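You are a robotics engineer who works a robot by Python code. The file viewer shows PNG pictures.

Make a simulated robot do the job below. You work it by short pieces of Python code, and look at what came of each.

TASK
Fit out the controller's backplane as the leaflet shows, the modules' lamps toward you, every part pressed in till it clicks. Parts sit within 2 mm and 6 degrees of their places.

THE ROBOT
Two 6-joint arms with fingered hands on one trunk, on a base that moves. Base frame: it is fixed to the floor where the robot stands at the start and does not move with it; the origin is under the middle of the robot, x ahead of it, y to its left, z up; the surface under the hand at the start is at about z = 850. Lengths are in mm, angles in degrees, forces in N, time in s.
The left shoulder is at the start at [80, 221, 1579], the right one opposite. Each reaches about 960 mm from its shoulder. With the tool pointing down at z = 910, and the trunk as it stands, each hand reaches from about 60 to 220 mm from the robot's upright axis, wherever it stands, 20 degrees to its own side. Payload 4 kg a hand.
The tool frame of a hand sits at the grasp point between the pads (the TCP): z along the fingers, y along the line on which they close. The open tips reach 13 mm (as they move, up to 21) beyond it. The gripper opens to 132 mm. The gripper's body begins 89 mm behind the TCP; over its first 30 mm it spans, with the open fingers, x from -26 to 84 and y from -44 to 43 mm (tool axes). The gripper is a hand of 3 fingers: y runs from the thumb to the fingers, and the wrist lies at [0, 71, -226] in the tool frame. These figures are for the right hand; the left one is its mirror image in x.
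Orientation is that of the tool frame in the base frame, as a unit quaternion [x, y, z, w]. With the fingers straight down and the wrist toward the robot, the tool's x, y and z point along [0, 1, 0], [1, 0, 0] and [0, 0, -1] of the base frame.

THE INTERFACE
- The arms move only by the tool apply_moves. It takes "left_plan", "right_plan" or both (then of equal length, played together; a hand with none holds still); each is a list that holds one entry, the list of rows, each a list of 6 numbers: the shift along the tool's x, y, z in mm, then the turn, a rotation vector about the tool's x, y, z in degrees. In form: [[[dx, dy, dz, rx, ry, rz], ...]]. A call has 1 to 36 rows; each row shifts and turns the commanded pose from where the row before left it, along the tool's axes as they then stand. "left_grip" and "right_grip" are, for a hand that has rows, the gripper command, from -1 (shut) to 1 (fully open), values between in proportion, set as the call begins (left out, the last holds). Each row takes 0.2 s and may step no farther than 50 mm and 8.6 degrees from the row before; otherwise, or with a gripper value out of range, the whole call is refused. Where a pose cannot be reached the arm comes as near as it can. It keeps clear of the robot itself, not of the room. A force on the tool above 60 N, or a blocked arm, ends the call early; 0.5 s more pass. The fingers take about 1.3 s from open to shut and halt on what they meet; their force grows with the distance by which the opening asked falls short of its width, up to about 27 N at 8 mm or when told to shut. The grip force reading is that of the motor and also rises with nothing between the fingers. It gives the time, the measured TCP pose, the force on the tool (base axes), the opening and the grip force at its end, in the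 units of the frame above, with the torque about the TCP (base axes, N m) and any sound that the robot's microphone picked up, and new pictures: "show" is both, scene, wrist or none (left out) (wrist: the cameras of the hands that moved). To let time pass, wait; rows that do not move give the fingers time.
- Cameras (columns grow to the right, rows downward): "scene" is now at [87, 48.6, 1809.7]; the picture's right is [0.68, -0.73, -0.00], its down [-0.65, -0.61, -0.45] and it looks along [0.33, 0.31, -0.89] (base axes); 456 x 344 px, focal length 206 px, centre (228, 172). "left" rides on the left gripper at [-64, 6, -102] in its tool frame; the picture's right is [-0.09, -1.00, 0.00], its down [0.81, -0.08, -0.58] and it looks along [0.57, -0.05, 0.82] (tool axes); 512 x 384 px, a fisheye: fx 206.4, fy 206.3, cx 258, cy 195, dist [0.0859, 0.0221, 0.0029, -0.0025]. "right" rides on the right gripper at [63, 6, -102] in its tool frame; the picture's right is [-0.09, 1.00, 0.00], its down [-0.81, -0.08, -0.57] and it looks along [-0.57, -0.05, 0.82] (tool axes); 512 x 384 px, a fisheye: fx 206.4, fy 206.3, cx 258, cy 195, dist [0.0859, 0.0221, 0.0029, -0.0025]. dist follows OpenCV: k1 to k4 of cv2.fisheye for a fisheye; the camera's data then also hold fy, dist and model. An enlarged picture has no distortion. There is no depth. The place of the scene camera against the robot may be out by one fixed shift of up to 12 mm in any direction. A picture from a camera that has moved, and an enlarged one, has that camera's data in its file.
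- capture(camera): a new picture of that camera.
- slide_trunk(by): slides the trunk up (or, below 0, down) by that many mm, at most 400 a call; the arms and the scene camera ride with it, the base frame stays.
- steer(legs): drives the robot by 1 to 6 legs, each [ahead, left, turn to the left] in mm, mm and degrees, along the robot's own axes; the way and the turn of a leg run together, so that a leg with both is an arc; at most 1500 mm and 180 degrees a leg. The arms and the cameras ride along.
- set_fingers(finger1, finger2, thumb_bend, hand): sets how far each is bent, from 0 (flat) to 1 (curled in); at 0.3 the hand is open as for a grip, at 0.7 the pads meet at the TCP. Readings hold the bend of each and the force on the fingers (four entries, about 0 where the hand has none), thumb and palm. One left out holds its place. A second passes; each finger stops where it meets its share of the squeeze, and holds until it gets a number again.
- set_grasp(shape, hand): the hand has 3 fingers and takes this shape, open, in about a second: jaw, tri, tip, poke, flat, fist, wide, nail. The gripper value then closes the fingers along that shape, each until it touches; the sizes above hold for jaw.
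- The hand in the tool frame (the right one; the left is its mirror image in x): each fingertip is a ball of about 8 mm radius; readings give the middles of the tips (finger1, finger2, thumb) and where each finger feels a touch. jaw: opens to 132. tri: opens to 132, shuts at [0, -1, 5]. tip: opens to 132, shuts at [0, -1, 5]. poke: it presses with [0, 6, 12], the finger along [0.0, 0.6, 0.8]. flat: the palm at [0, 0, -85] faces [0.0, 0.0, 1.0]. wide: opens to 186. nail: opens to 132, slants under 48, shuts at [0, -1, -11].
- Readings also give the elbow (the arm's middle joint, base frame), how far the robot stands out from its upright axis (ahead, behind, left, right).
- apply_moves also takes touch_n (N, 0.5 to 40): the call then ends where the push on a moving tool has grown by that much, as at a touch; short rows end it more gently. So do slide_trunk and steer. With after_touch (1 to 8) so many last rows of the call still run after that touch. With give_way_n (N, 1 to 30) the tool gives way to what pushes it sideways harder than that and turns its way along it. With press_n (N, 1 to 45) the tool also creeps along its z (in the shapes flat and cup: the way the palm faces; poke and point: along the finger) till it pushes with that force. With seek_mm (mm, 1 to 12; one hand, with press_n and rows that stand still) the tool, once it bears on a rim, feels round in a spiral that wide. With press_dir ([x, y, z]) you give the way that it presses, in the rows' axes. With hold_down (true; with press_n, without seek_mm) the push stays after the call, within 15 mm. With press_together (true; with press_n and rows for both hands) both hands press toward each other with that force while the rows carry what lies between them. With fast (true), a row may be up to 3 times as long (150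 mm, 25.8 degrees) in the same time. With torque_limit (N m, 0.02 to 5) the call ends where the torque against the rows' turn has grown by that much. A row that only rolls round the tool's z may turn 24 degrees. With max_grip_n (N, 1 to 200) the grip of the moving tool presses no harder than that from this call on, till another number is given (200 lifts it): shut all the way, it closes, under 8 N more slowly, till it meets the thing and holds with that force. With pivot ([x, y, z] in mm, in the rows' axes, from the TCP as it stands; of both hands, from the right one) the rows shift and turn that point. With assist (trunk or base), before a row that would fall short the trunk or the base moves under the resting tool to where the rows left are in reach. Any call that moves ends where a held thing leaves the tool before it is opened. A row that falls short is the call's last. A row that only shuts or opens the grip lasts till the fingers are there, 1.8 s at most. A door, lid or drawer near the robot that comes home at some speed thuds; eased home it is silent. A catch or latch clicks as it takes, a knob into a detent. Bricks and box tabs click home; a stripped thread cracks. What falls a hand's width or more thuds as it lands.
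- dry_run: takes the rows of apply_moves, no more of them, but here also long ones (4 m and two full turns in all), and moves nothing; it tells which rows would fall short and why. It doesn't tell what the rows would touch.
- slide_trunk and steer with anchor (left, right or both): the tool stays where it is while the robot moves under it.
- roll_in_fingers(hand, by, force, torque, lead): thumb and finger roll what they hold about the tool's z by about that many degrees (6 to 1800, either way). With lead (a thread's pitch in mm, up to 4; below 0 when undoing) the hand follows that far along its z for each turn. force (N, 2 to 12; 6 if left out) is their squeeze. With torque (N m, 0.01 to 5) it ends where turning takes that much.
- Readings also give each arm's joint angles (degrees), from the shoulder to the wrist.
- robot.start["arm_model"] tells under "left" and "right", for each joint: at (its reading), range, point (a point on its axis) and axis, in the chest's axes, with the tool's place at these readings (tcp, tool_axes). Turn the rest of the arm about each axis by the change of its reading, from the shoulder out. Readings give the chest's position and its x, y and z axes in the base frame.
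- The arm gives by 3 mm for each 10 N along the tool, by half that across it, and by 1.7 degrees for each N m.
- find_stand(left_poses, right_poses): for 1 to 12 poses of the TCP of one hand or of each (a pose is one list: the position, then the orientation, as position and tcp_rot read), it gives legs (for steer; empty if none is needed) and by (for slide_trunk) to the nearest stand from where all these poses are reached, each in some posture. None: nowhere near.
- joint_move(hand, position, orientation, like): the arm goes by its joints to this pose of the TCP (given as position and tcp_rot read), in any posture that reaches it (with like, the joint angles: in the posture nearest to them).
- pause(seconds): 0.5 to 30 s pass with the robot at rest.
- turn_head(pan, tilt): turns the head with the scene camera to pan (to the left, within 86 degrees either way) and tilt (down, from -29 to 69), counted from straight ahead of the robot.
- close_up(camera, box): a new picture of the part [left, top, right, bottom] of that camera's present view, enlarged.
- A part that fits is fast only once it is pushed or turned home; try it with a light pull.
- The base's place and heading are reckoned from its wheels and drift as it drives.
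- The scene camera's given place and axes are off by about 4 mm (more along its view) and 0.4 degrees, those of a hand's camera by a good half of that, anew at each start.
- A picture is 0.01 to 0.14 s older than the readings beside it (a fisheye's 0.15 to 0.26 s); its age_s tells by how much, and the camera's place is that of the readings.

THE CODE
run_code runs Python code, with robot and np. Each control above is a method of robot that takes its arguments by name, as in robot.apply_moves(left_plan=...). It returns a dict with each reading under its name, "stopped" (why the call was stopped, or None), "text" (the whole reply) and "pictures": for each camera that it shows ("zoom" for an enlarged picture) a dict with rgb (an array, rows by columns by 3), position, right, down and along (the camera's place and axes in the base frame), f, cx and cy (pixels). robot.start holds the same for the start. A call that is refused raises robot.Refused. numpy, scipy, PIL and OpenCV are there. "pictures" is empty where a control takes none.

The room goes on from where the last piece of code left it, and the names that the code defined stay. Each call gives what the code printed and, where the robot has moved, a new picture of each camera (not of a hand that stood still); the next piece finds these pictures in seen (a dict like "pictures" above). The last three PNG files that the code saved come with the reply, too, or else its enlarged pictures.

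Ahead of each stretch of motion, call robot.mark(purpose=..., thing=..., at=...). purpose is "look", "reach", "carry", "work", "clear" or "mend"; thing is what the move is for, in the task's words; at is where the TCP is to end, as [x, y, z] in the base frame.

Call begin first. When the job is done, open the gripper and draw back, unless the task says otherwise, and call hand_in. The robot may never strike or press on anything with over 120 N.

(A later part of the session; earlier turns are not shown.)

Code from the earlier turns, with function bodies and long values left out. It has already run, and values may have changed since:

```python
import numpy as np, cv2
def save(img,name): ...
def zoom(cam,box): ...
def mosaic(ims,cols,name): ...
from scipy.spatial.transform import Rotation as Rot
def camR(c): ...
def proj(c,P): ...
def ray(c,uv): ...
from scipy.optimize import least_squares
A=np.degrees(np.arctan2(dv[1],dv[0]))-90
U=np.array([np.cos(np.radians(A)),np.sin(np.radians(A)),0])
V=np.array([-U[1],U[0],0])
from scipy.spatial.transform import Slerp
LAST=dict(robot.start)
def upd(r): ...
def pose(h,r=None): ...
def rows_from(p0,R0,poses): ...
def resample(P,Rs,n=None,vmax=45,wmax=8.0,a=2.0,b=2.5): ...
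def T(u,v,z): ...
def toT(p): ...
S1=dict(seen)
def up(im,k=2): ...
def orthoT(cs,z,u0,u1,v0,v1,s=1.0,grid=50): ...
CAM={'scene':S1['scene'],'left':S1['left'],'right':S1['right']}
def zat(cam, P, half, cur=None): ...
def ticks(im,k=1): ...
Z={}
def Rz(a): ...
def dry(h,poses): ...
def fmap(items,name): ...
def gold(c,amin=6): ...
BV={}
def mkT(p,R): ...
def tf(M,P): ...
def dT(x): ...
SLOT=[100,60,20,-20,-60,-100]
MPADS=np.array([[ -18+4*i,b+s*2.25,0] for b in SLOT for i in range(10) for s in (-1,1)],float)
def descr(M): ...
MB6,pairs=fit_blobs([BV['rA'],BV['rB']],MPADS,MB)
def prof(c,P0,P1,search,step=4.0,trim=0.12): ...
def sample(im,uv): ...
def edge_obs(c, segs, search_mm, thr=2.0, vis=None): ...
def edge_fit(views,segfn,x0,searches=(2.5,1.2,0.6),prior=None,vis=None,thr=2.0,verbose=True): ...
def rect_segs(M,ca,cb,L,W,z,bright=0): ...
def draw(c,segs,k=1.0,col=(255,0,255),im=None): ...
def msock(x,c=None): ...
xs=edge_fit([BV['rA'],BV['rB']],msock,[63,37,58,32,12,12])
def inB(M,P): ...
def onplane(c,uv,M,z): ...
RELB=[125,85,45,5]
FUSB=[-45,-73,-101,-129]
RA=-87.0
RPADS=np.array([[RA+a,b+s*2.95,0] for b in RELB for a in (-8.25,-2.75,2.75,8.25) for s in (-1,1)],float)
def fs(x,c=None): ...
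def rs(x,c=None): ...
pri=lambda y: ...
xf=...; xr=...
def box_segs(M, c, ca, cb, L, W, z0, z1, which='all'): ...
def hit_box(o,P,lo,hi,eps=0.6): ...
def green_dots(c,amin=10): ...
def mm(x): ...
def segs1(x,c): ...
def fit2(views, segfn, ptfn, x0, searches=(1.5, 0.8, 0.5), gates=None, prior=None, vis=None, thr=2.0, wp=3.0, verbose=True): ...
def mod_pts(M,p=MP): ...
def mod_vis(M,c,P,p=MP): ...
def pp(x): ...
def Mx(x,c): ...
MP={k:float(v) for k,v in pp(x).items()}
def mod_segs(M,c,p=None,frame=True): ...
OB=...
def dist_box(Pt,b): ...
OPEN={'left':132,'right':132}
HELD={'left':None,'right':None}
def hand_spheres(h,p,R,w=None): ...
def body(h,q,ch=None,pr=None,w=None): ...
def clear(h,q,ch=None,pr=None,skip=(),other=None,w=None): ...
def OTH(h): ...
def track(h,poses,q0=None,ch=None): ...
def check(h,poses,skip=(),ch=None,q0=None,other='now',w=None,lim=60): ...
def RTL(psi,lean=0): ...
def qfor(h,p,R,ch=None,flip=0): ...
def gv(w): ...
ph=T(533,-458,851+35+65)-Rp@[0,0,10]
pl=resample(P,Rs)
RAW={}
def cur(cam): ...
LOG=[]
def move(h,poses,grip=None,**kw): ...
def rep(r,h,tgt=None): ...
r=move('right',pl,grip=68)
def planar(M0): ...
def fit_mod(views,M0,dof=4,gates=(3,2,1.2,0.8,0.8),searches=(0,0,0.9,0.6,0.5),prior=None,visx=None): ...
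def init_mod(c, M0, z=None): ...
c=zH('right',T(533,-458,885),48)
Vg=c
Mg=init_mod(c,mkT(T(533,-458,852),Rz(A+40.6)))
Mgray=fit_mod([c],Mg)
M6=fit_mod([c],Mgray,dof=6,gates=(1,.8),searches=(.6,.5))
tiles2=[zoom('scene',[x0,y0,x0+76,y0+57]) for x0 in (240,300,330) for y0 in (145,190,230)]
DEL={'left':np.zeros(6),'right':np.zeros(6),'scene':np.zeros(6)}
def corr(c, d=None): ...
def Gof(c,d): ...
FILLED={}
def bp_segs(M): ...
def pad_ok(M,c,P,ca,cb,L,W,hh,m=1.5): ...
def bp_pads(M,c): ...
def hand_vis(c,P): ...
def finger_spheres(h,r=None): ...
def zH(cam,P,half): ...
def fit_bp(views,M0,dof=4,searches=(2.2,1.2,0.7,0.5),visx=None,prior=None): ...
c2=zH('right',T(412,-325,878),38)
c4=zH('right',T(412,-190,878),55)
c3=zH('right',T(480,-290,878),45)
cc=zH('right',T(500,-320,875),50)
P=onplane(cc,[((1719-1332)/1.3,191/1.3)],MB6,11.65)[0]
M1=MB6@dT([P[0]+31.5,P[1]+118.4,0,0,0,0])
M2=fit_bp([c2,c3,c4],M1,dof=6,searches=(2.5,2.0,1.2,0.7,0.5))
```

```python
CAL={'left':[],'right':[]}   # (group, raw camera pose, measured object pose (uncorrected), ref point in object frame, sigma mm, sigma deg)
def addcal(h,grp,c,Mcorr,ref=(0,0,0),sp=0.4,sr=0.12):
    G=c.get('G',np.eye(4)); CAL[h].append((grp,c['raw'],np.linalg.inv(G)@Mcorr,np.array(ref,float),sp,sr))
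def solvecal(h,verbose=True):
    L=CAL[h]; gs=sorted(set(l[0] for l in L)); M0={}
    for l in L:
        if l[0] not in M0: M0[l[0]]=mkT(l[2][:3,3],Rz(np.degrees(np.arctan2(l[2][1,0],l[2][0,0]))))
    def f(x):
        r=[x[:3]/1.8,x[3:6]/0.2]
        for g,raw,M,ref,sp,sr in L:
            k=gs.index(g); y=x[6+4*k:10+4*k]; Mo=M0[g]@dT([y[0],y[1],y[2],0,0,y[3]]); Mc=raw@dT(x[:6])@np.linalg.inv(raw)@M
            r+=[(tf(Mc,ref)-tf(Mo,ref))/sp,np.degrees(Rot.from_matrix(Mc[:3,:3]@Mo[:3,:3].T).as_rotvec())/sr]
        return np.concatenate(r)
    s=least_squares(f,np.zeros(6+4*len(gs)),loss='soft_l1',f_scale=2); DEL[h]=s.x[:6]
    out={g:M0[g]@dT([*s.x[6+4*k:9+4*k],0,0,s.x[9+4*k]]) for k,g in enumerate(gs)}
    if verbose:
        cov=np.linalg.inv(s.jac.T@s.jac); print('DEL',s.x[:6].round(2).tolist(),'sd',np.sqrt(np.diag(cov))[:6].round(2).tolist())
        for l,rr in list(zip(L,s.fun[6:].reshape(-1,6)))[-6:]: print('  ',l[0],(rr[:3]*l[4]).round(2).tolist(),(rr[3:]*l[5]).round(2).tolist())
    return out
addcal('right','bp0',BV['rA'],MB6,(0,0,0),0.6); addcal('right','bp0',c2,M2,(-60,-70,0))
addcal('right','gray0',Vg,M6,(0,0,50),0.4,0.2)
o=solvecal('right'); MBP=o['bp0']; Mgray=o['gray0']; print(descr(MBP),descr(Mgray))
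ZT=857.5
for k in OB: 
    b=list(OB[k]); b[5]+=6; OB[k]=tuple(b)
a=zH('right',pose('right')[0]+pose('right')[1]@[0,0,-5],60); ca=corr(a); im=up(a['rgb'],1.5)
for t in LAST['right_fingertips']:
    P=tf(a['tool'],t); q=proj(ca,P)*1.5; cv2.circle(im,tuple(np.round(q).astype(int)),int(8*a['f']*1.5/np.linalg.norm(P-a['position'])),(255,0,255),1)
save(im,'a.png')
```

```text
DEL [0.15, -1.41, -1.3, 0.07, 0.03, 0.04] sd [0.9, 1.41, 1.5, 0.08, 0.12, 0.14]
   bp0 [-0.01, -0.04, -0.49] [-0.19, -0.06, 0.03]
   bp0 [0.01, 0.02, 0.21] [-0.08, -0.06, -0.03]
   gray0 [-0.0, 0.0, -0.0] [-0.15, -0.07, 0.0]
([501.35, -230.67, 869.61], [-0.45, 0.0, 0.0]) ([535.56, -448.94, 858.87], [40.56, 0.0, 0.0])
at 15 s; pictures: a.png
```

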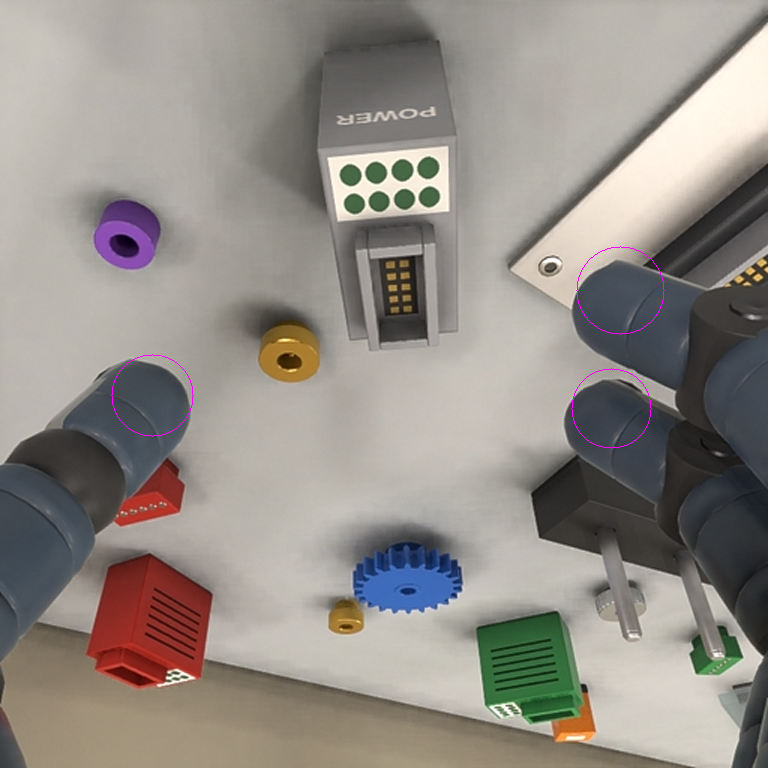

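```python
def line(h,p1,R1,vmax=30,wmax=7,a=1.3,b=2.0,start=None,n=None):
    p0,R0=start or pose(h); k=np.linspace(0,1,30)
    return resample([p0+(p1-p0)*t for t in k],Slerp([0,1],Rot.from_matrix([R0,R1]))(k).as_matrix(),n=n,vmax=vmax,wmax=wmax,a=a,b=b)
def grasp_pose(M,yawoff,lean,height,da=0,db=0):
    yaw=np.degrees(np.arctan2(M[1,0],M[0,0]))-A+yawoff; R=RTL(yaw,lean)
    return tf(M,[da,db,height])-R@np.array([0,-0.3,4.5]),R
def hold(h,n=1,grip=None,**kw):
    a={h+'_plan':[[[0.]*6]*n]}
    if grip is not None: a[h+'_grip']=gv(grip)
    r=upd(robot.apply_moves(**a,**kw))
    if grip is not None: OPEN[h]=r[h+'_grip_width']
    rep(r,h); print('  tips',r[h+'_fingertips'],'ff',r[h+'_finger forces'],'tq',r[h+'_wrist_torque']); return r
pg,Rg=grasp_pose(Mgray,90,15,34)
pl=line('right',pg,Rg); check('right',pl,skip=('gray',))
r=move('right',pl)
if not r['stopped']: r=hold('right',1,grip=0)
```

```text
right rows 4 bad [] end q [29.0, 9.0, 0.0, 71.0, -3.0, -38.0, -153.0] minmargin 16.1 {'plate': (6, 3), 'table': (16, 3)}
right t=16.2 stop=None uvz=[533.6, -451.4, 894.1] F=[-0.2, 0.5, 0.3] w=67.2 gf=0.0 q=[30, 8, 0, 71, -2, -38, -154] chest=1577.0 err=[-0.9, -1.9, -3.1] rot=0.23
right t=18.4 stop=None uvz=[533.7, -451.3, 893.6] F=[-0.2, 0.3, -0.2] w=26.9 gf=26.9 q=[30, 8, 0, 71, -2, -38, -154] chest=1577.0
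  >> left_mean force: [0.03, -0.18, 0.01]
  >> right_mean force: [0.17, 0.01, 0.01]
  >> right_touch: [[11.9, 15.2, 4.6], [-12.1, 15.0, 5.3], [0.0, -16.0, 2.6]]
  tips [[12.4, 19.6, 5.7], [-12.2, 20.3, 5.1], [-0.1, -21.0, 2.7]] ff [12.8, 12.7, 0.0, 0.1, 25.4, 0.1] tq [0.02, 0.01, 0.02]
at 18 s; pictures: scene, right
```

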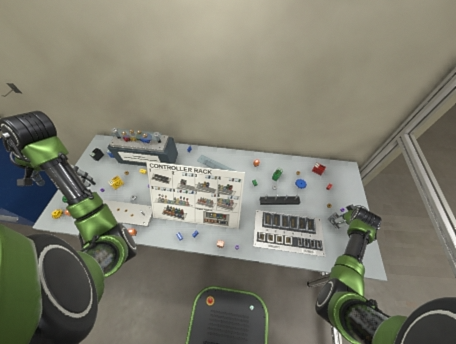

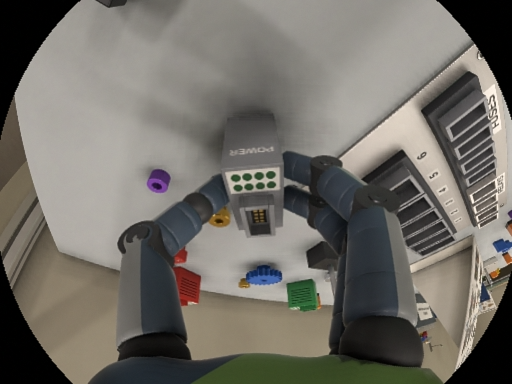

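```python
r=robot.capture(camera='right'); print(list(r.keys())); cur('right')
def zC(cam,P,half): return corr(zH(cam,P,half))
c=zC('right',tf(Mgray,[0,0,32]),45)
Mi=init_mod(c,Mgray); Mg2=fit_mod([c],Mi,dof=6,visx=hand_vis); print(descr(Mg2))
Tl=mkT(*pose('right')); GH=np.linalg.inv(Tl)@Mg2; print('in hand',tf(GH,[0,0,34]),Rot.from_matrix(GH[:3,:3]).as_euler('xyz',degrees=True))
cb=[zC('right',tf(MBP,[-87,-95,8]),40),zC('right',tf(MBP,[-87,50,8]),50)]
M3=fit_bp(cb,MBP,dof=6); print(descr(M3)); addcal('right','bp0',cb[0],M3,(-87,-70,0),0.5,0.15)
cf=zC('right',tf(Tl,[0,0,-25]),62); im=ticks(up(cf['rgb'],1.8),1.8)
for y in range(-80,81,10):
    im=draw(cf,[(tf(Tl,[0 if y<0 else 12,y,-80]),tf(Tl,[0 if y<0 else 12,y,20]))],1.8,(255,255,0) if y%50 else (255,0,0),im)
for z in range(-80,21,10):
    im=draw(cf,[(tf(Tl,[0,-80,z]),tf(Tl,[0,-10,z])),(tf(Tl,[12,80,z]),tf(Tl,[12,10,z]))],1.8,(255,255,0) if z%50 else (255,0,0),im)
mosaic([draw(c,mod_segs(Mg2,c),1.8),im],2,'a.png')
```

```text
['stopped', 'text', 'taken', 'pictures']
dots 8 yaw 0.9
edges [517] pts [[8, 8]] med 0.054 inl 0.99
([537.39, -449.02, 856.36], [40.36, 0.17, -0.55])
in hand [-3.4 -0.4  4.2] [ 179.1  -14.8 -179.7]
edges [130, 592] pts [[], []] med 0.314 inl 0.48
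([502.68, -231.04, 869.53], [-0.31, 0.61, -0.31])
at 18 s; pictures: a.png
```

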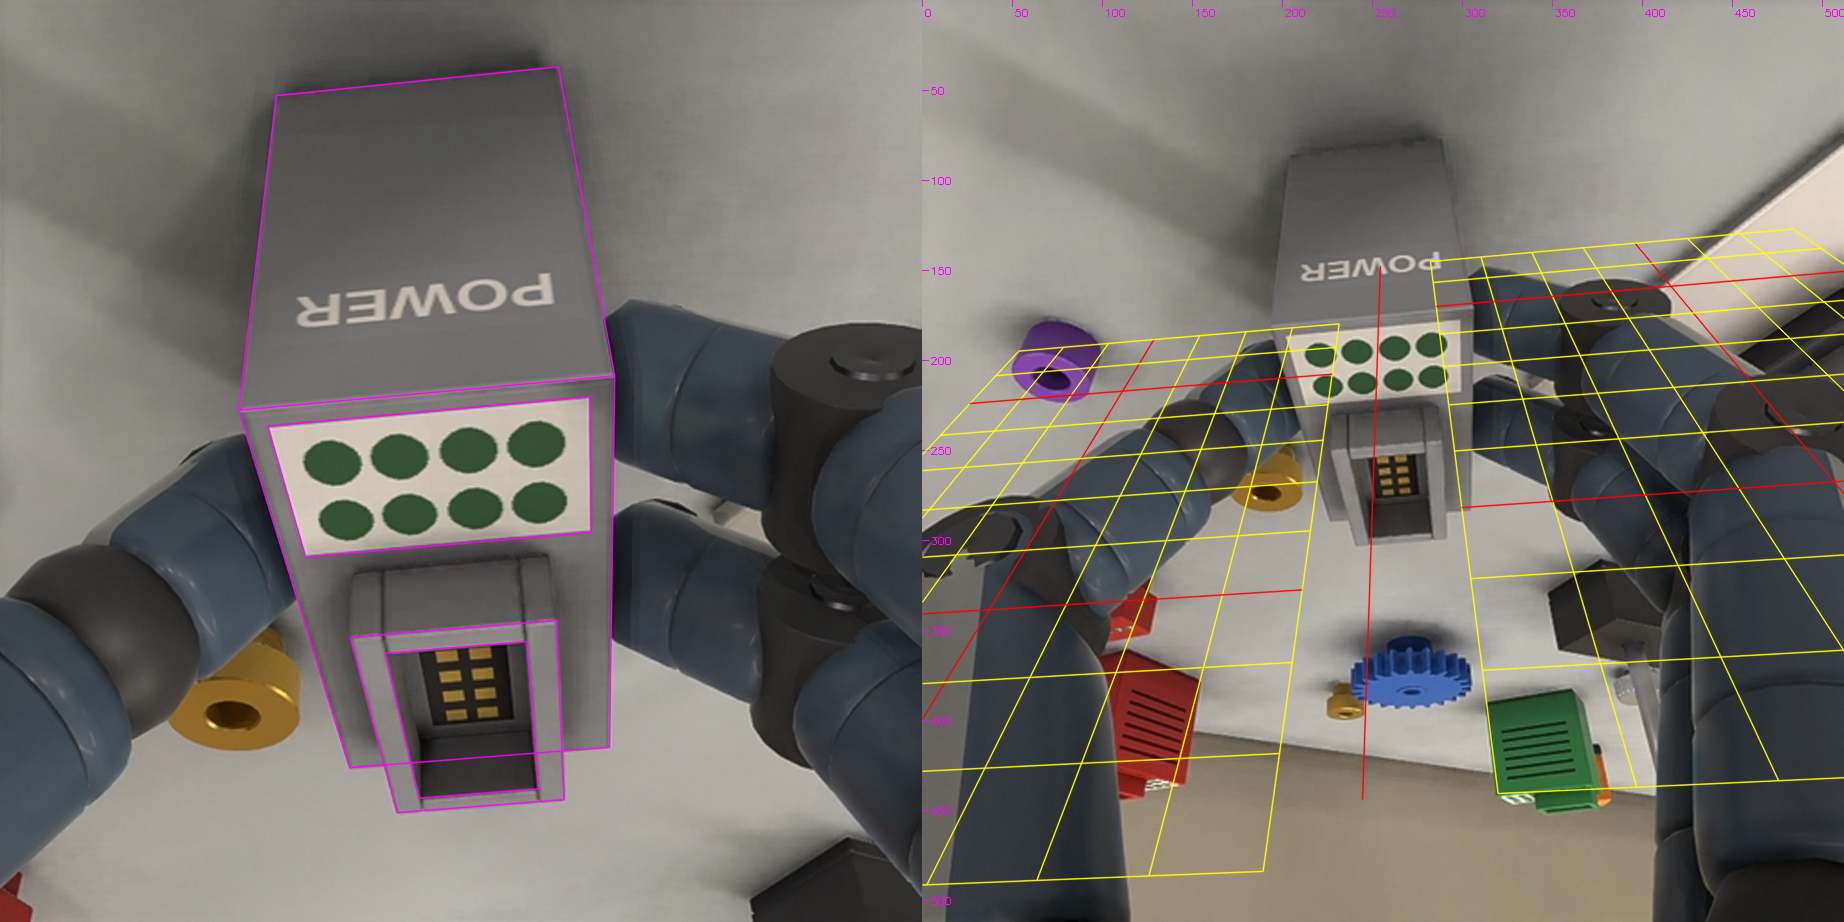

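```python
CAL['right'].pop()
def onx(c,px,x,Tl):
    d=ray(c,px)@Tl[:3,:3]; o=inB(Tl,c['position']); t=(x-o[0])/d[:,0]; return o+d*t[:,None]
k=1.8
print('thumb DIP,PIP',onx(cf,np.array([(1205-922,450),(1015-922,565)])/k,0,Tl))
print('thumb PIP cap',onx(cf,np.array([(985-922,530)])/k,10,Tl))
print('f1 DIP cap, PIP cap',onx(cf,np.array([(1612-922,300),(1800-922,415)])/k,21,Tl))
print('f2 DIP cap',onx(cf,np.array([(1600-922,427)])/k,-3,Tl))
print(LAST['right_bend'])
def cadd(c):
    c2=zH('right',tf(Tl,[0,0,-25]),62); return c2
s=zC('scene',tf(Tl,[0,0,-80]),170)
mosaic([draw(c_,bp_segs(MBP),1.3) for c_ in cb]+[up(s['rgb'],1.6)],3,'a.png')
```

```text
thumb DIP,PIP [[  0.  -29.1 -20.5]
 [  0.  -50.  -42.8]]
thumb PIP cap [[ 10.  -47.8 -46.3]]
f1 DIP cap, PIP cap [[ 21.   33.6 -21.1]
 [ 21.   44.4 -49.6]]
f2 DIP cap [[ -3.   34.8 -18.4]]
[0.63, 0.63, 0.62]
at 18 s; pictures: none, as the robot has not moved
```

```python
NF=[0]
def out(ims,cols=None):
    NF[0]+=1; mosaic(ims,cols or len(ims),f'v{NF[0]}.png')
def hand_spheres(h,p,R,w=None):
    sx=1 if h=='right' else -1; w=OPEN[h] if w is None else w; t=w/2+7
    dp=np.interp(w,[0,27,68,132],[23,33,52,77]); kn=np.interp(w,[0,27,68,132],[42,47,57,70])
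    Ls=[([0,71,-226],58),([0,40,-185],46),([0,10,-145],45),([0,0,-112],40),([63*sx,6,-108],24),([60*sx,25,-135],18),([-42*sx,20,-150],24)]
    for xx,s in ((12,1),(-12,1),(0,-1)):
        a=np.array([xx,s*t,4.5]); d=np.array([xx,s*dp,-20]); b=np.array([xx,s*kn,-47]); c_=np.array([xx,s*30,-92])
        Ls+=[(a,8.5),((a+d)/2,9.2),(d,10.5),((d+b)/2,11),(b,12.5),((b+c_)/2,13),(c_,15)]
    if HELD[h] is not None: Ls+=HELD[h]
    return np.array([np.r_[p+R@np.array(l,float),r] for l,r in Ls])
def finger_spheres(h,r=None):
    r=r or LAST; p,R=pose(h,r); S=[]
    for i,t in enumerate(np.array(r[h+'_fingertips'])):
        s=1 if i<2 else -1; w=2*(abs(t[1])-7)
        d=np.array([t[0],s*np.interp(w,[0,27,68,132],[23,33,52,77]),-20]); kn=np.array([t[0],s*np.interp(w,[0,27,68,132],[42,47,57,70]),-47]); b=np.array([t[0],s*30,-92])
        for a_,b_,r0,r1 in ((t,d,10,12),(d,kn,12,14),(kn,b,14,16)):
            for k in np.linspace(0,1,5): S.append(np.r_[p+R@(a_+(b_-a_)*k),r0+(r1-r0)*k])
    return np.array(S)
DIMS={'mod':(56,30,50),'plug':(32,18,22),'relay':(28,22,33),'fuse':(28,12,26)}
def set_held(h,G,kind):
    L,W,H=DIMS[kind]; r=5
    HELD[h]=[(tf(G,[a*(L/2-r),b*(W/2-r),z]),r+1.5) for a in (-1,0,1) for b in (-1,1) for z in (r,H/2,H-r)]
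def rounded(pts,rad=40,N=200):
    pts=[np.array(p,float) for p in pts]; o=[pts[0]]
    rads=rad if isinstance(rad,(list,tuple)) else [rad]*(len(pts)-2)
    for i in range(1,len(pts)-1):
        a,b,c=pts[i-1:i+2]; la=np.linalg.norm(b-a); lc=np.linalg.norm(c-b)
        ra=min(rads[i-1],la*(0.7 if i==1 else 0.5)); rc=min(rads[i-1]*1.5,lc*(0.7 if i==len(pts)-2 else 0.5))
        p0=b+(a-b)/la*ra; p2=b+(c-b)/lc*rc
        o+=[(1-t)**2*p0+2*t*(1-t)*b+t*t*p2 for t in np.linspace(0,1,15)]
    o.append(pts[-1]); o=np.array(o); s=np.r_[0,np.cumsum(np.linalg.norm(np.diff(o,axis=0),axis=1)+1e-9)]
    ss=np.linspace(0,s[-1],N); return np.c_[[np.interp(ss,s,o[:,i]) for i in range(3)]].T,ss
def path(h,pts,R1,rad=40,r0=25,r1=20,via=(),start=None,vmax=42,n=None,a=2.0,b=2.5):
    # straight legs with round corners; the turn runs between r0 mm from the start and r1 mm before the end
    p0,R0=start or pose(h); P,ss=rounded([p0]+list(pts),rad)
    k=np.clip((ss-r0)/max(ss[-1]-r0-r1,1e-6),0,1); k=0.6*k+0.4*k*k*(3-2*k)
    Rl=Rot.from_matrix([R0]+list(via)+[R1]); t=np.r_[0,np.cumsum((Rl[:-1].inv()*Rl[1:]).magnitude()+1e-6)]
    return resample(P,Slerp(t/t[-1],Rl)(k).as_matrix(),vmax=vmax,n=n,a=a,b=b)
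def tool_for(Mobj,G):
    Tt=Mobj@np.linalg.inv(G); return Tt[:3,3],Tt[:3,:3]
def seat(kind,i,dz=0):
    return mkT({'m':lambda:[0,SLOT[i],-0.3+dz],'r':lambda:[RA,RELB[i],-0.3+dz],'f':lambda:[RA,FUSB[i],-0.3+dz],'p':lambda:[9,SLOT[i],49.5+dz]}[kind](),np.eye(3))
set_held('right',GH,'mod'); OB.pop('gray'); OB['plate']=(457,-232,0,185,322,882)
ph,Rh=tool_for(MBP@seat('m',0,22),GH); p0=pose('right')[0]
pl=path('right',[p0+[0,0,62],ph+[0,0,30],ph],Rh,rad=[35,22],r0=30,r1=25); check('right',pl)
robot.mark(purpose='carry',thing='grey module into slot 1',at=(ph-[0,0,22]).round().tolist())
r=move('right',pl)
```

```text
right rows 12 bad [] end q [-24.0, 3.0, 0.0, 84.0, -41.0, -92.0, -60.0] minmargin 18.2 {'pins': (44, 11), 'plate': (8, 11), 'table': (13, 0)}
right t=21.5 stop=None uvz=[497.7, -129.0, 930.3] F=[0.6, -0.2, -2.3] w=26.9 gf=26.8 q=[-24, 2, 0, 85, -41, -92, -60] chest=1577.7 err=[-0.0, 1.4, 1.8] rot=0.46
  >> right_touch: [[12.0, 14.5, 5.1], [-12.4, 14.9, 4.1], [-0.8, -13.7, 2.7]]
at 21 s; pictures: scene, right
```

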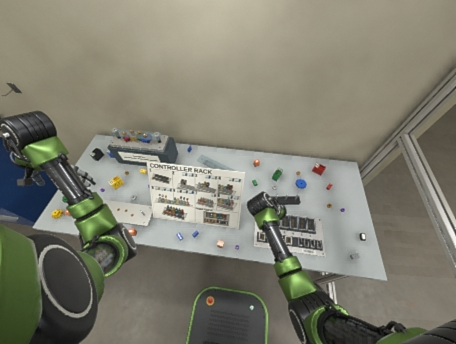

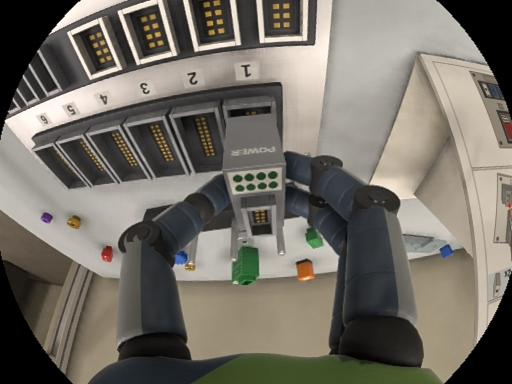

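```python
def box_vis(M,L,W,H,z0=0,m=1.0):
    return lambda c,P: ~hit_box(inB(M,c['position']),inB(M,P),np.array([-L/2-m,-W/2-m,z0-m]),np.array([L/2+m,W/2+m,H+m]),0)
def andv(*fs): 
    return lambda c,P: np.all([f(c,P) for f in fs],axis=0)
def relrep(Mb,Mp,tgt):
    E=np.linalg.inv(Mb@tgt)@Mp; e=Rot.from_matrix(E[:3,:3]).as_euler('xyz',degrees=True)
    print('part vs seat: da,db,dz',E[:3,3].round(2).tolist(),'roll,pitch,yaw',e.round(2).tolist()); return E
cur('right'); Tl=mkT(*pose('right'))
c=zC('right',tf(Tl@GH,[0,0,30]),46)
Mp=fit_mod([c],Tl@GH,dof=6,visx=hand_vis); GH2=np.linalg.inv(Tl)@Mp; print('slip',(np.linalg.inv(GH)@GH2)[:3,3].round(2))
cb=[zC('right',tf(MBP,[0,55,8]),55),zC('right',tf(MBP,[-87,100,5]),42),zC('right',tf(MBP,[0,-30,8]),55)]
Mb=fit_bp(cb,MBP,dof=6,visx=box_vis(Mp,56,30,58)); print(descr(Mb),descr(MBP))
E=relrep(Mb,Mp,seat('m',0))
out([draw(c,mod_segs(Mp,c)+bp_segs(Mb),1.3)]+[draw(x,bp_segs(Mb),1.3) for x in cb[:2]])
```

```text
edges [562] pts [[8, 8]] med 0.052 inl 0.94
slip [-2.1  0.3  0.1]
edges [789, 1122, 1111] pts [[55], [71], [50]] med 0.032 inl 0.99
([501.51, -229.87, 867.46], [-0.46, -0.02, 0.03]) ([501.35, -230.67, 869.61], [-0.45, 0.0, 0.0])
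part vs seat: da,db,dz [-2.03, 0.84, 26.01] roll,pitch,yaw [-1.33, 0.18, -0.08]
at 21 s; pictures: v1.png
```

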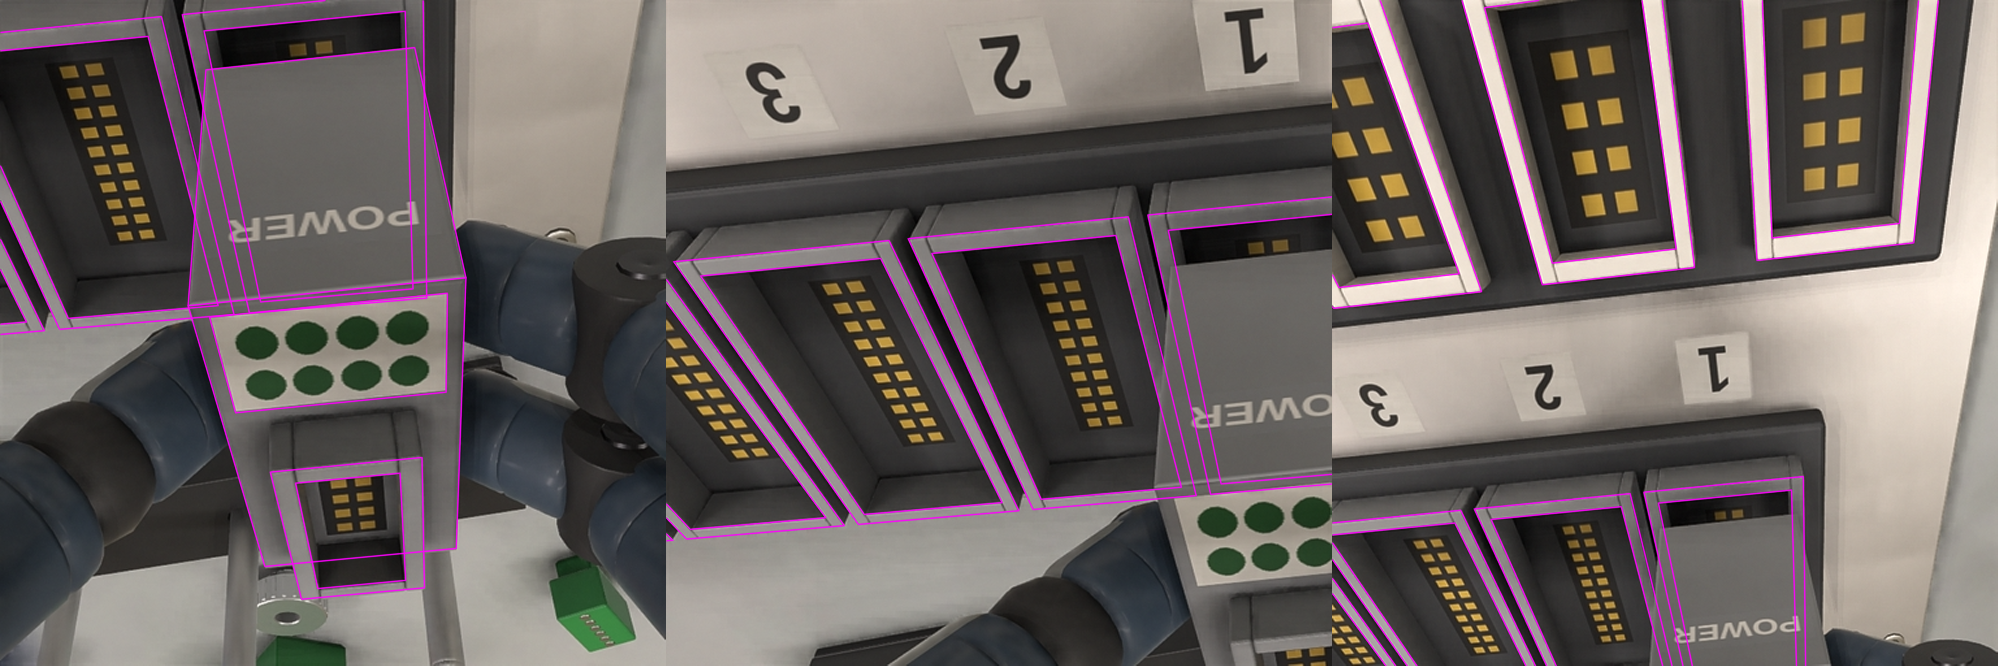

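```python
MOUNT={}
for h in ('left','right'):
    c0=robot.start['pictures'][h]; MOUNT[h]=np.linalg.inv(mkT(*pose(h,robot.start)))@mkT(c0['position'],camR(c0).T); print(MOUNT[h][:3,3])
def tool_from(c,h): return mkT(c['position'],camR(c).T)@np.linalg.inv(MOUNT[h])
for i in range(3):
    r=robot.capture(camera='right'); c_=r['pictures']['right']; print(r['taken'],c_['age_s'],toT(tool_from(c_,'right')[:3,3]).round(2).tolist())
print('reading',toT(pose('right')[0]), 'raw used',toT(tool_from(RAW['right'],'right')[:3,3]))
print('hover',toT(Vg['tool'][:3,3]),toT((Vg['raw']@np.linalg.inv(MOUNT['right']))[:3,3]))
print('grasp',toT(cf['tool'][:3,3]),toT((cf['raw']@np.linalg.inv(MOUNT['right']))[:3,3]))
for h,t,m in LOG: print(toT(t[0]),toT(m[0]))
print(robot.dry_run(right_plan=[[[0,0,0,0,0,0]]])['text'])
print([tf(mkT(*pose('right')),t).round(1).tolist() for t in LAST['right_fingertips']])
```

```text
[ -63.8    5.9 -102.8]
[  63.9    5.8 -104.2]
 0.208 [499.17, -128.0, 929.84]
 0.208 [499.17, -128.0, 929.84]
 0.208 [499.17, -128.0, 929.84]
reading [ 497.7 -129.   930.3] raw used [ 499.2 -128.   929.8]
hover [ 528.  -460.1  964.3] [ 529.5 -459.7  964.4]
grasp [ 533.7 -451.3  893.6] [ 535.9 -448.8  893.1]
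[ 531.  -459.7  960.7] [ 528.  -460.1  964.3]
[ 534.5 -449.5  897.2] [ 533.6 -451.4  894.1]
[ 497.7 -130.3  928.5] [ 497.7 -129.   930.3]
every row is in reach
right fingertips at the last pose, as now bent (base frame): [[445.0, 228.0, 923.0], [463.0, 243.0, 929.0], [480.0, 204.0, 927.0]]
[[444.4, 227.6, 921.8], [462.1, 243.2, 928.8], [479.2, 203.6, 927.5]]
at 21 s; pictures: scene
```

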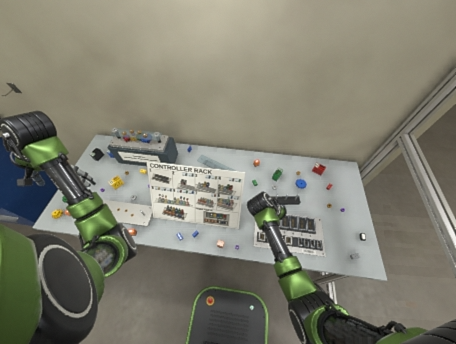

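```python
for h,sx in (('left',-1),('right',1)):
    MOUNT[h][:3,3]=[63.3*sx,5.9,-102.6]
def tnow(h):   # tool pose that goes with the newest picture of that hand
    return tool_from(RAW[h],h)
def zH(cam,P,half):
    c=zat(cam,P,half,RAW[cam]); c['raw']=mkT(RAW[cam]['position'],camR(RAW[cam]).T); c['cam']=cam
    if cam!='scene':
        c['tool']=tnow(cam); S=finger_spheres(cam); S[:,:3]=tf(c['tool']@np.linalg.inv(mkT(*pose(cam))),S[:,:3]); c['fing']=S
    return c
def rel_poses(h,Tc,Tl=None,**kw):
    # Tc: world transform to apply to the tool as seen (Tl); returned as poses that go with the last reading
    Tl=tnow(h) if Tl is None else Tl; D=np.linalg.inv(Tl)@Tc@Tl; Tn=mkT(*pose(h))@D
    return Tn[:3,3],Tn[:3,:3]
addcal('right','bp0',cb[0],Mb,(-30,60,0),0.8,0.12)
GH=np.linalg.inv(tnow('right'))@Mp; MBP=Mb
p1,R1=rel_poses('right',Mb@seat('m',0,15)@np.linalg.inv(Mp))
r=move('right',line('right',p1,R1,n=2))
def measure_mod(h,i,G,Mb0,views,show=True):
    cur(h); Tl=tnow(h)
    c=zC(h,tf(Tl@G,[0,0,30]),46)
    Mp=fit_mod([c],Tl@G,dof=6,visx=hand_vis); G2=np.linalg.inv(Tl)@Mp; d=np.linalg.inv(G)@G2; print('slip',d[:3,3].round(2).tolist(),np.degrees(Rot.from_matrix(d[:3,:3]).as_rotvec()).round(2).tolist())
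    cb=[zC(h,tf(Mb0,v[:3]),v[3]) for v in views]
    Mb=fit_bp(cb,Mb0,dof=6,visx=box_vis(Mp,56,30,58)); print(descr(Mb))
    E=relrep(Mb,Mp,seat('m',i))
    if show: out([draw(c,mod_segs(Mp,c)+bp_segs(Mb),1.0)]+[draw(x,bp_segs(Mb),1.0) for x in cb[:1]])
    return Mp,Mb,G2,E,cb
VW=[(0,55,8,55),(-87,100,5,42),(0,-30,8,55)]
Mp,Mb,GH,E,cb=measure_mod('right',0,GH,MBP,VW,show=False)
```

```text
right t=22.4 stop=None uvz=[501.3, -131.0, 919.6] F=[0.3, 0.7, -1.4] w=26.9 gf=26.8 q=[-23, 2, 0, 83, -40, -90, -59] chest=1577.7 err=[1.7, -0.4, 0.3] rot=0.38
  >> right_touch: [[12.6, 14.6, 4.6], [-11.2, 15.5, 4.5], [0.7, -15.3, 3.2]]
edges [561] pts [[8, 8]] med 0.049 inl 0.96
slip [0.04, -0.05, -0.03] [0.02, -0.01, 0.04]
edges [792, 1150, 1131] pts [[53], [66], [50]] med 0.034 inl 0.97
([500.51, -230.0, 867.44], [-0.54, 0.11, 0.24])
part vs seat: da,db,dz [0.76, 0.12, 15.11] roll,pitch,yaw [-0.06, -0.0, -0.16]
at 22 s; pictures: scene, right, 170_zoom.png, 171_zoom.png, 172_zoom.png
```

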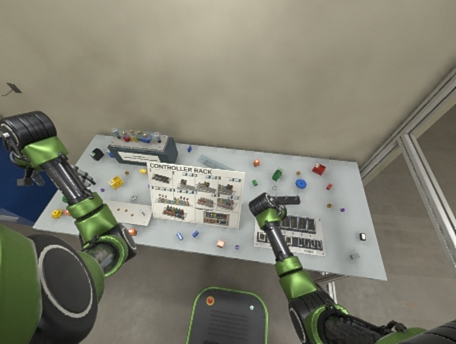

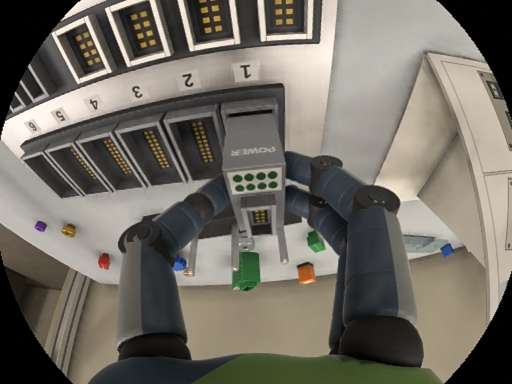

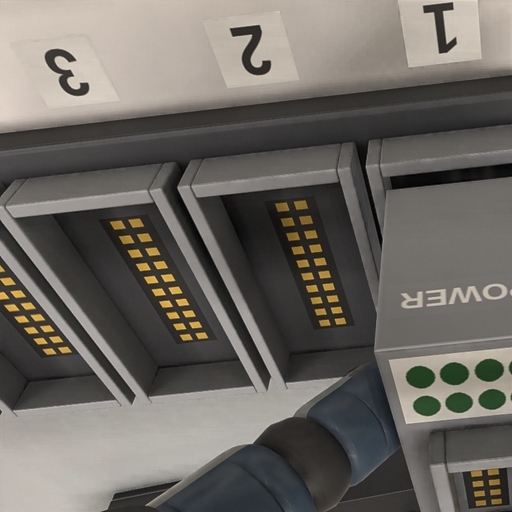

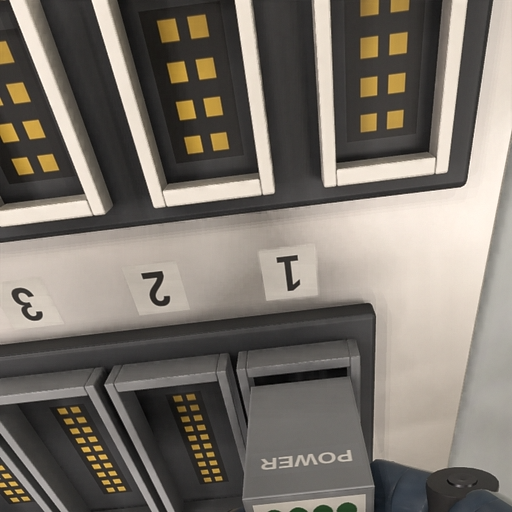

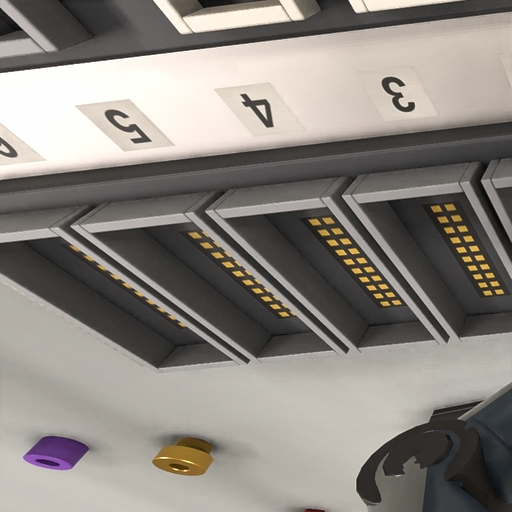

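```python
def down_poses(h,Mb,Mp,st,dzs,off=(0,0)):
    return [rel_poses(h,Mb@st@dT([off[0],off[1],dz,0,0,0])@np.linalg.inv(Mp)) for dz in dzs]
r=move('right',down_poses('right',Mb,Mp,seat('m',0),[13.8,11.5,8,5,2.5,0.5,-1.5]),touch_n=7)
Mp,Mb,GH,E,cb=measure_mod('right',0,GH,MBP,VW)
```

```text
right t=23.9 stop=stopped in row 5 (right hand): the force on the tool changed by as much as was asked; the commanded pose now lies on the row's line, as far along as the tool got uvz=[498.1, -130.1, 914.1] F=[-0.7, -1.0, -3.4] w=26.9 gf=26.7 q=[-23, 2, 0, 82, -40, -89, -59] chest=1577.7 err=[-2.5, 1.0, 11.1] rot=0.37
  >> right_touch: [[11.8, 14.7, 5.6], [-11.8, 15.0, 4.8], [-0.1, -15.1, 2.2]]
  >> stopped in row 5 (right hand): the force on the tool changed by as much as was asked; the commanded pose now lies on the row's line, as far along as the tool got
edges [512] pts [[8, 8]] med 0.017 inl 0.99
slip [0.33, -0.24, -0.08] [-0.35, -0.03, -0.06]
edges [278, 431, 526] pts [[6], [4], [10]] med 0.074 inl 0.8
([501.18, -228.33, 867.94], [-0.11, -0.14, 0.58])
part vs seat: da,db,dz [0.26, -3.18, 7.92] roll,pitch,yaw [-0.9, 0.51, -0.78]
at 24 s; pictures: scene, right, v2.png
```

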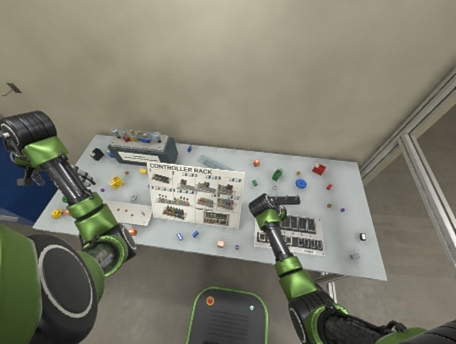

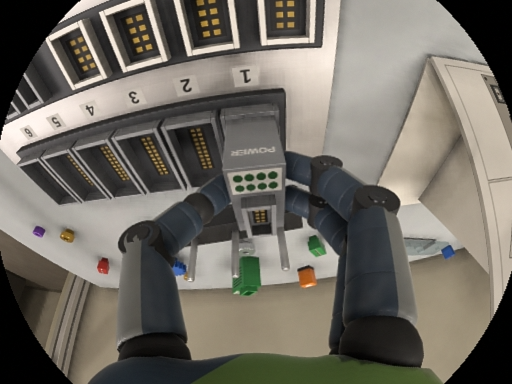

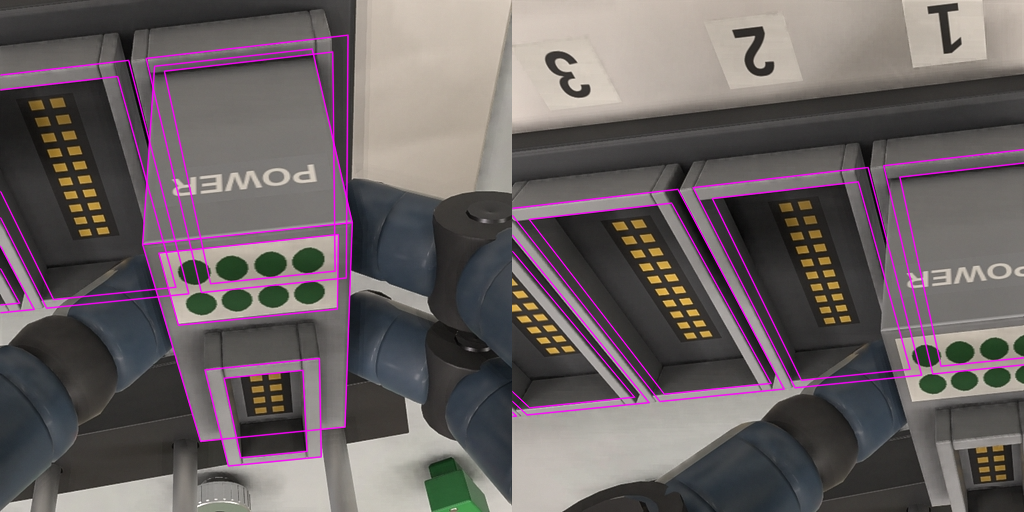

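```python
def coarse(views,segfn,M0,rng=5.0,step=0.7,zs=(-2,0,2),yaws=(0,),vis=None,cap=14):
    data=[]
    for c in views:
        if '_g' not in c:
            g=cv2.GaussianBlur(c['rgb'].astype(np.float32),(0,0),2.0); c['_g']=(cv2.Sobel(g,cv2.CV_32F,1,0,ksize=3)/8,cv2.Sobel(g,cv2.CV_32F,0,1,ksize=3)/8)
        Ps=[];Ns=[];Sg=[]; H,W=c['rgb'].shape[:2]
        for P0,P1,Pb in segfn(M0,c):
            if (proj(c,np.array([P0,P1]))<-5000).any(): continue
            t,uv,nr=prof(c,P0,P1,0,step=12); P=P0+(P1-P0)*t[:,None]
            k=(uv[:,0]>20)&(uv[:,0]<W-20)&(uv[:,1]>20)&(uv[:,1]<H-20)
            if vis is not None: k&=vis(c,P)
            if not k.any(): continue
            s=0 if Pb is None else np.sign((proj(c,Pb)-proj(c,(P0+P1)/2))@nr)
            Ps.append(P[k]); Ns+= [nr]*k.sum(); Sg+=[s]*k.sum()
        if Ps: data.append((c,inB(M0,np.vstack(Ps)),np.array(Ns),np.array(Sg)))
    g1=np.arange(-rng,rng+1e-6,step); sh=np.array([[a,b,z] for a in g1 for b in g1 for z in zs]); best=(-1e18,None)
    for yw in yaws:
        sc=np.zeros(len(sh))
        for c,P,N,S in data:
            Q=(P@Rz(yw).T)[None]+sh[:,None]; uv=proj(c,tf(M0,Q))
            gn=sample(c['_g'][0],uv)*N[None,:,0,None]+sample(c['_g'][1],uv)*N[None,:,1,None]
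            v=np.where(S[None]==0,np.linalg.norm(gn,axis=2)/1.7,gn.mean(2)*S[None]); sc+=np.tanh(v/(cap/3)).sum(1)
        j=np.argmax(sc)
        if sc[j]>best[0]: best=(sc[j],[*sh[j],0,0,yw])
    return M0@dT(best[1])
def level(M): return mkT(M[:3,3],Rz(np.degrees(np.arctan2(M[1,0],M[0,0]))))
def find_bp(cb,Mb0,visx=None,rng=5.0,dof=6):
    v=andv(hand_vis,visx) if visx else hand_vis
    M1=coarse(cb,lambda M,c:bp_segs(M),level(Mb0),rng=rng,vis=v)
    return fit_bp(cb,M1,dof=dof,visx=visx,searches=(1.4,0.9,0.5))
Mb=find_bp(cb,MBP,box_vis(Mp,56,30,58)); print(descr(Mb)); E=relrep(Mb,Mp,seat('m',0))
c=zC('right',tf(Mp,[-28,0,5]),24); out([draw(c,bp_segs(Mb)+mod_segs(Mp,c),1),c['rgb']])
```

```text
edges [737, 1107, 1110] pts [[51], [66], [50]] med 0.036 inl 0.98
([500.63, -231.7, 868.63], [-0.59, 0.17, -0.23])
part vs seat: da,db,dz [-0.09, 0.08, 8.61] roll,pitch,yaw [-0.09, 0.21, -0.29]
at 24 s; pictures: v3.png
```

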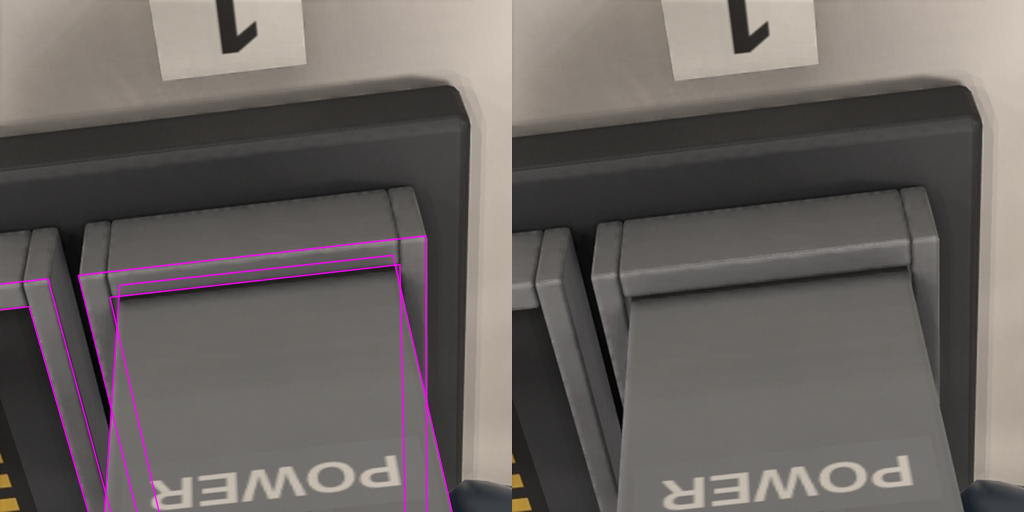

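```python
def press(h,N,n=7,**kw):
    d=pose(h)[1].T@np.array([0,0,-1.])
    r=upd(robot.apply_moves(**{h+'_plan':[[[0.]*6]*n]},press_n=N,press_dir=[float(x) for x in d],**kw)); rep(r,h); return r
robot.mark(purpose='work',thing='press the grey module home in slot 1',at=(pose('right')[0]-[0,0,9]).round().tolist())
r=press('right',24)
def measure_mod(h,i,G,Mb0,views,show=True,visx=None):
    cur(h); Tl=tnow(h)
    c=zC(h,tf(Tl@G,[0,0,30]),46); M0=Tl@G
    d,_=green_dots(c)
    Mp=fit_mod([c],M0,dof=6,visx=andv(hand_vis,visx) if visx else hand_vis); G2=np.linalg.inv(Tl)@Mp; d=np.linalg.inv(G)@G2; print('slip',d[:3,3].round(2).tolist(),np.degrees(Rot.from_matrix(d[:3,:3]).as_rotvec()).round(2).tolist())
    cb=[zC(h,tf(Mb0,v[:3]),v[3]) for v in views]
    vs=[box_vis(Mp,56,30,58)]+[box_vis(Mb0@F,*DIMS[k][:2],DIMS[k][2]+(8 if k=='mod' else 0),m=2) for F,k in FILLED.values()]
    Mb=find_bp(cb,Mb0,andv(*vs)); print(descr(Mb))
    E=relrep(Mb,Mp,seat('m',i))
    out([draw(c,mod_segs(Mp,c)+bp_segs(Mb),1.0)]+[draw(x,bp_segs(Mb),1.0) for x in cb[:1]])
    return Mp,Mb,G2,E,cb
Mp,Mb,GH,E,cb=measure_mod('right',0,GH,MBP,VW)
```

```text
right t=25.7 stop=None uvz=[500.4, -129.5, 907.2] F=[-2.0, -5.7, 21.0] w=28.5 gf=26.9 q=[-23, 3, 0, 80, -40, -88, -58] chest=1578.9
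  >> left_mean force: [-0.02, -0.19, 0.12]
  >> right_mean force: [-1.13, -3.88, 13.21]
  >> right_touch: [[10.9, 14.9, 3.9], [-12.1, 15.5, 3.5], [0.4, -14.8, 2.7]]
  >> heard: snap
edges [542] pts [[8, 8]] med 0.022 inl 1.0
slip [-0.44, -0.08, 1.31] [-0.29, 0.15, 0.01]
edges [729, 1181, 1128] pts [[54], [75], [50]] med 0.038 inl 0.99
([502.22, -230.18, 867.7], [-0.61, -0.04, -0.13])
part vs seat: da,db,dz [-0.03, 0.08, 3.28] roll,pitch,yaw [-0.35, -0.02, -0.3]
at 26 s; pictures: scene, right, v4.png
```

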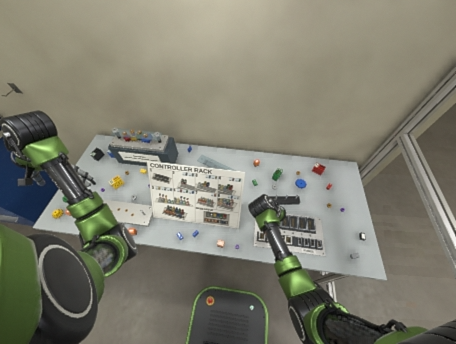

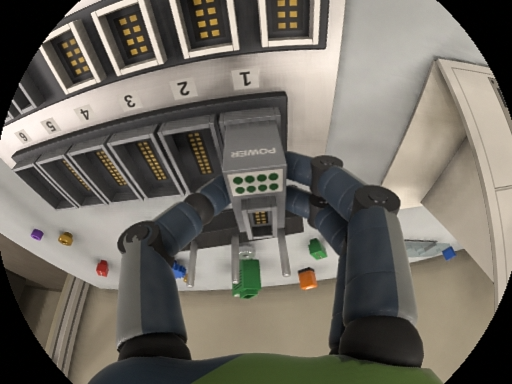

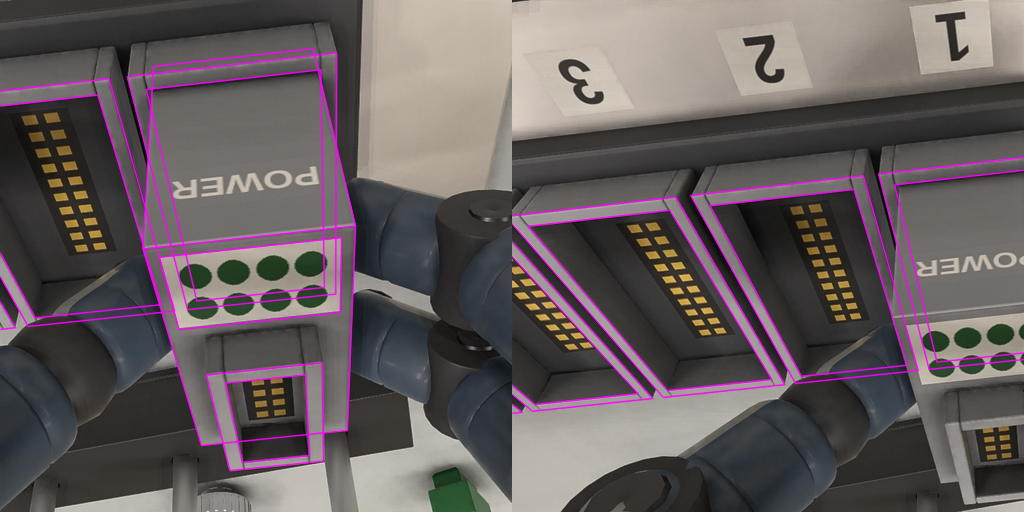

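```python
r=press('right',28,n=8)
Mp,Mb,GH,E,cb=measure_mod('right',0,GH,MBP,VW)
```

```text
right t=27.4 stop=None uvz=[500.4, -129.5, 906.7] F=[-1.0, -6.6, 25.6] w=29.0 gf=27.4 q=[-23, 3, 0, 80, -40, -87, -57] chest=1578.8
  >> left_mean force: [-0.01, 0.08, -0.23]
  >> right_mean force: [-2.09, -6.42, 24.6]
  >> right_touch: [[10.9, 14.7, 3.7], [-12.7, 15.4, 3.8], [0.4, -15.0, 2.3]]
edges [528] pts [[8, 8]] med 0.019 inl 0.99
slip [-0.22, -0.25, 0.64] [0.23, 0.23, 0.03]
edges [719, 1170, 1096] pts [[45], [66], [40]] med 0.042 inl 0.99
([500.69, -231.03, 867.07], [-0.46, 0.01, -0.09])
part vs seat: da,db,dz [-0.04, 0.07, 3.15] roll,pitch,yaw [-0.09, -0.01, -0.33]
at 27 s; pictures: scene, v5.png
```

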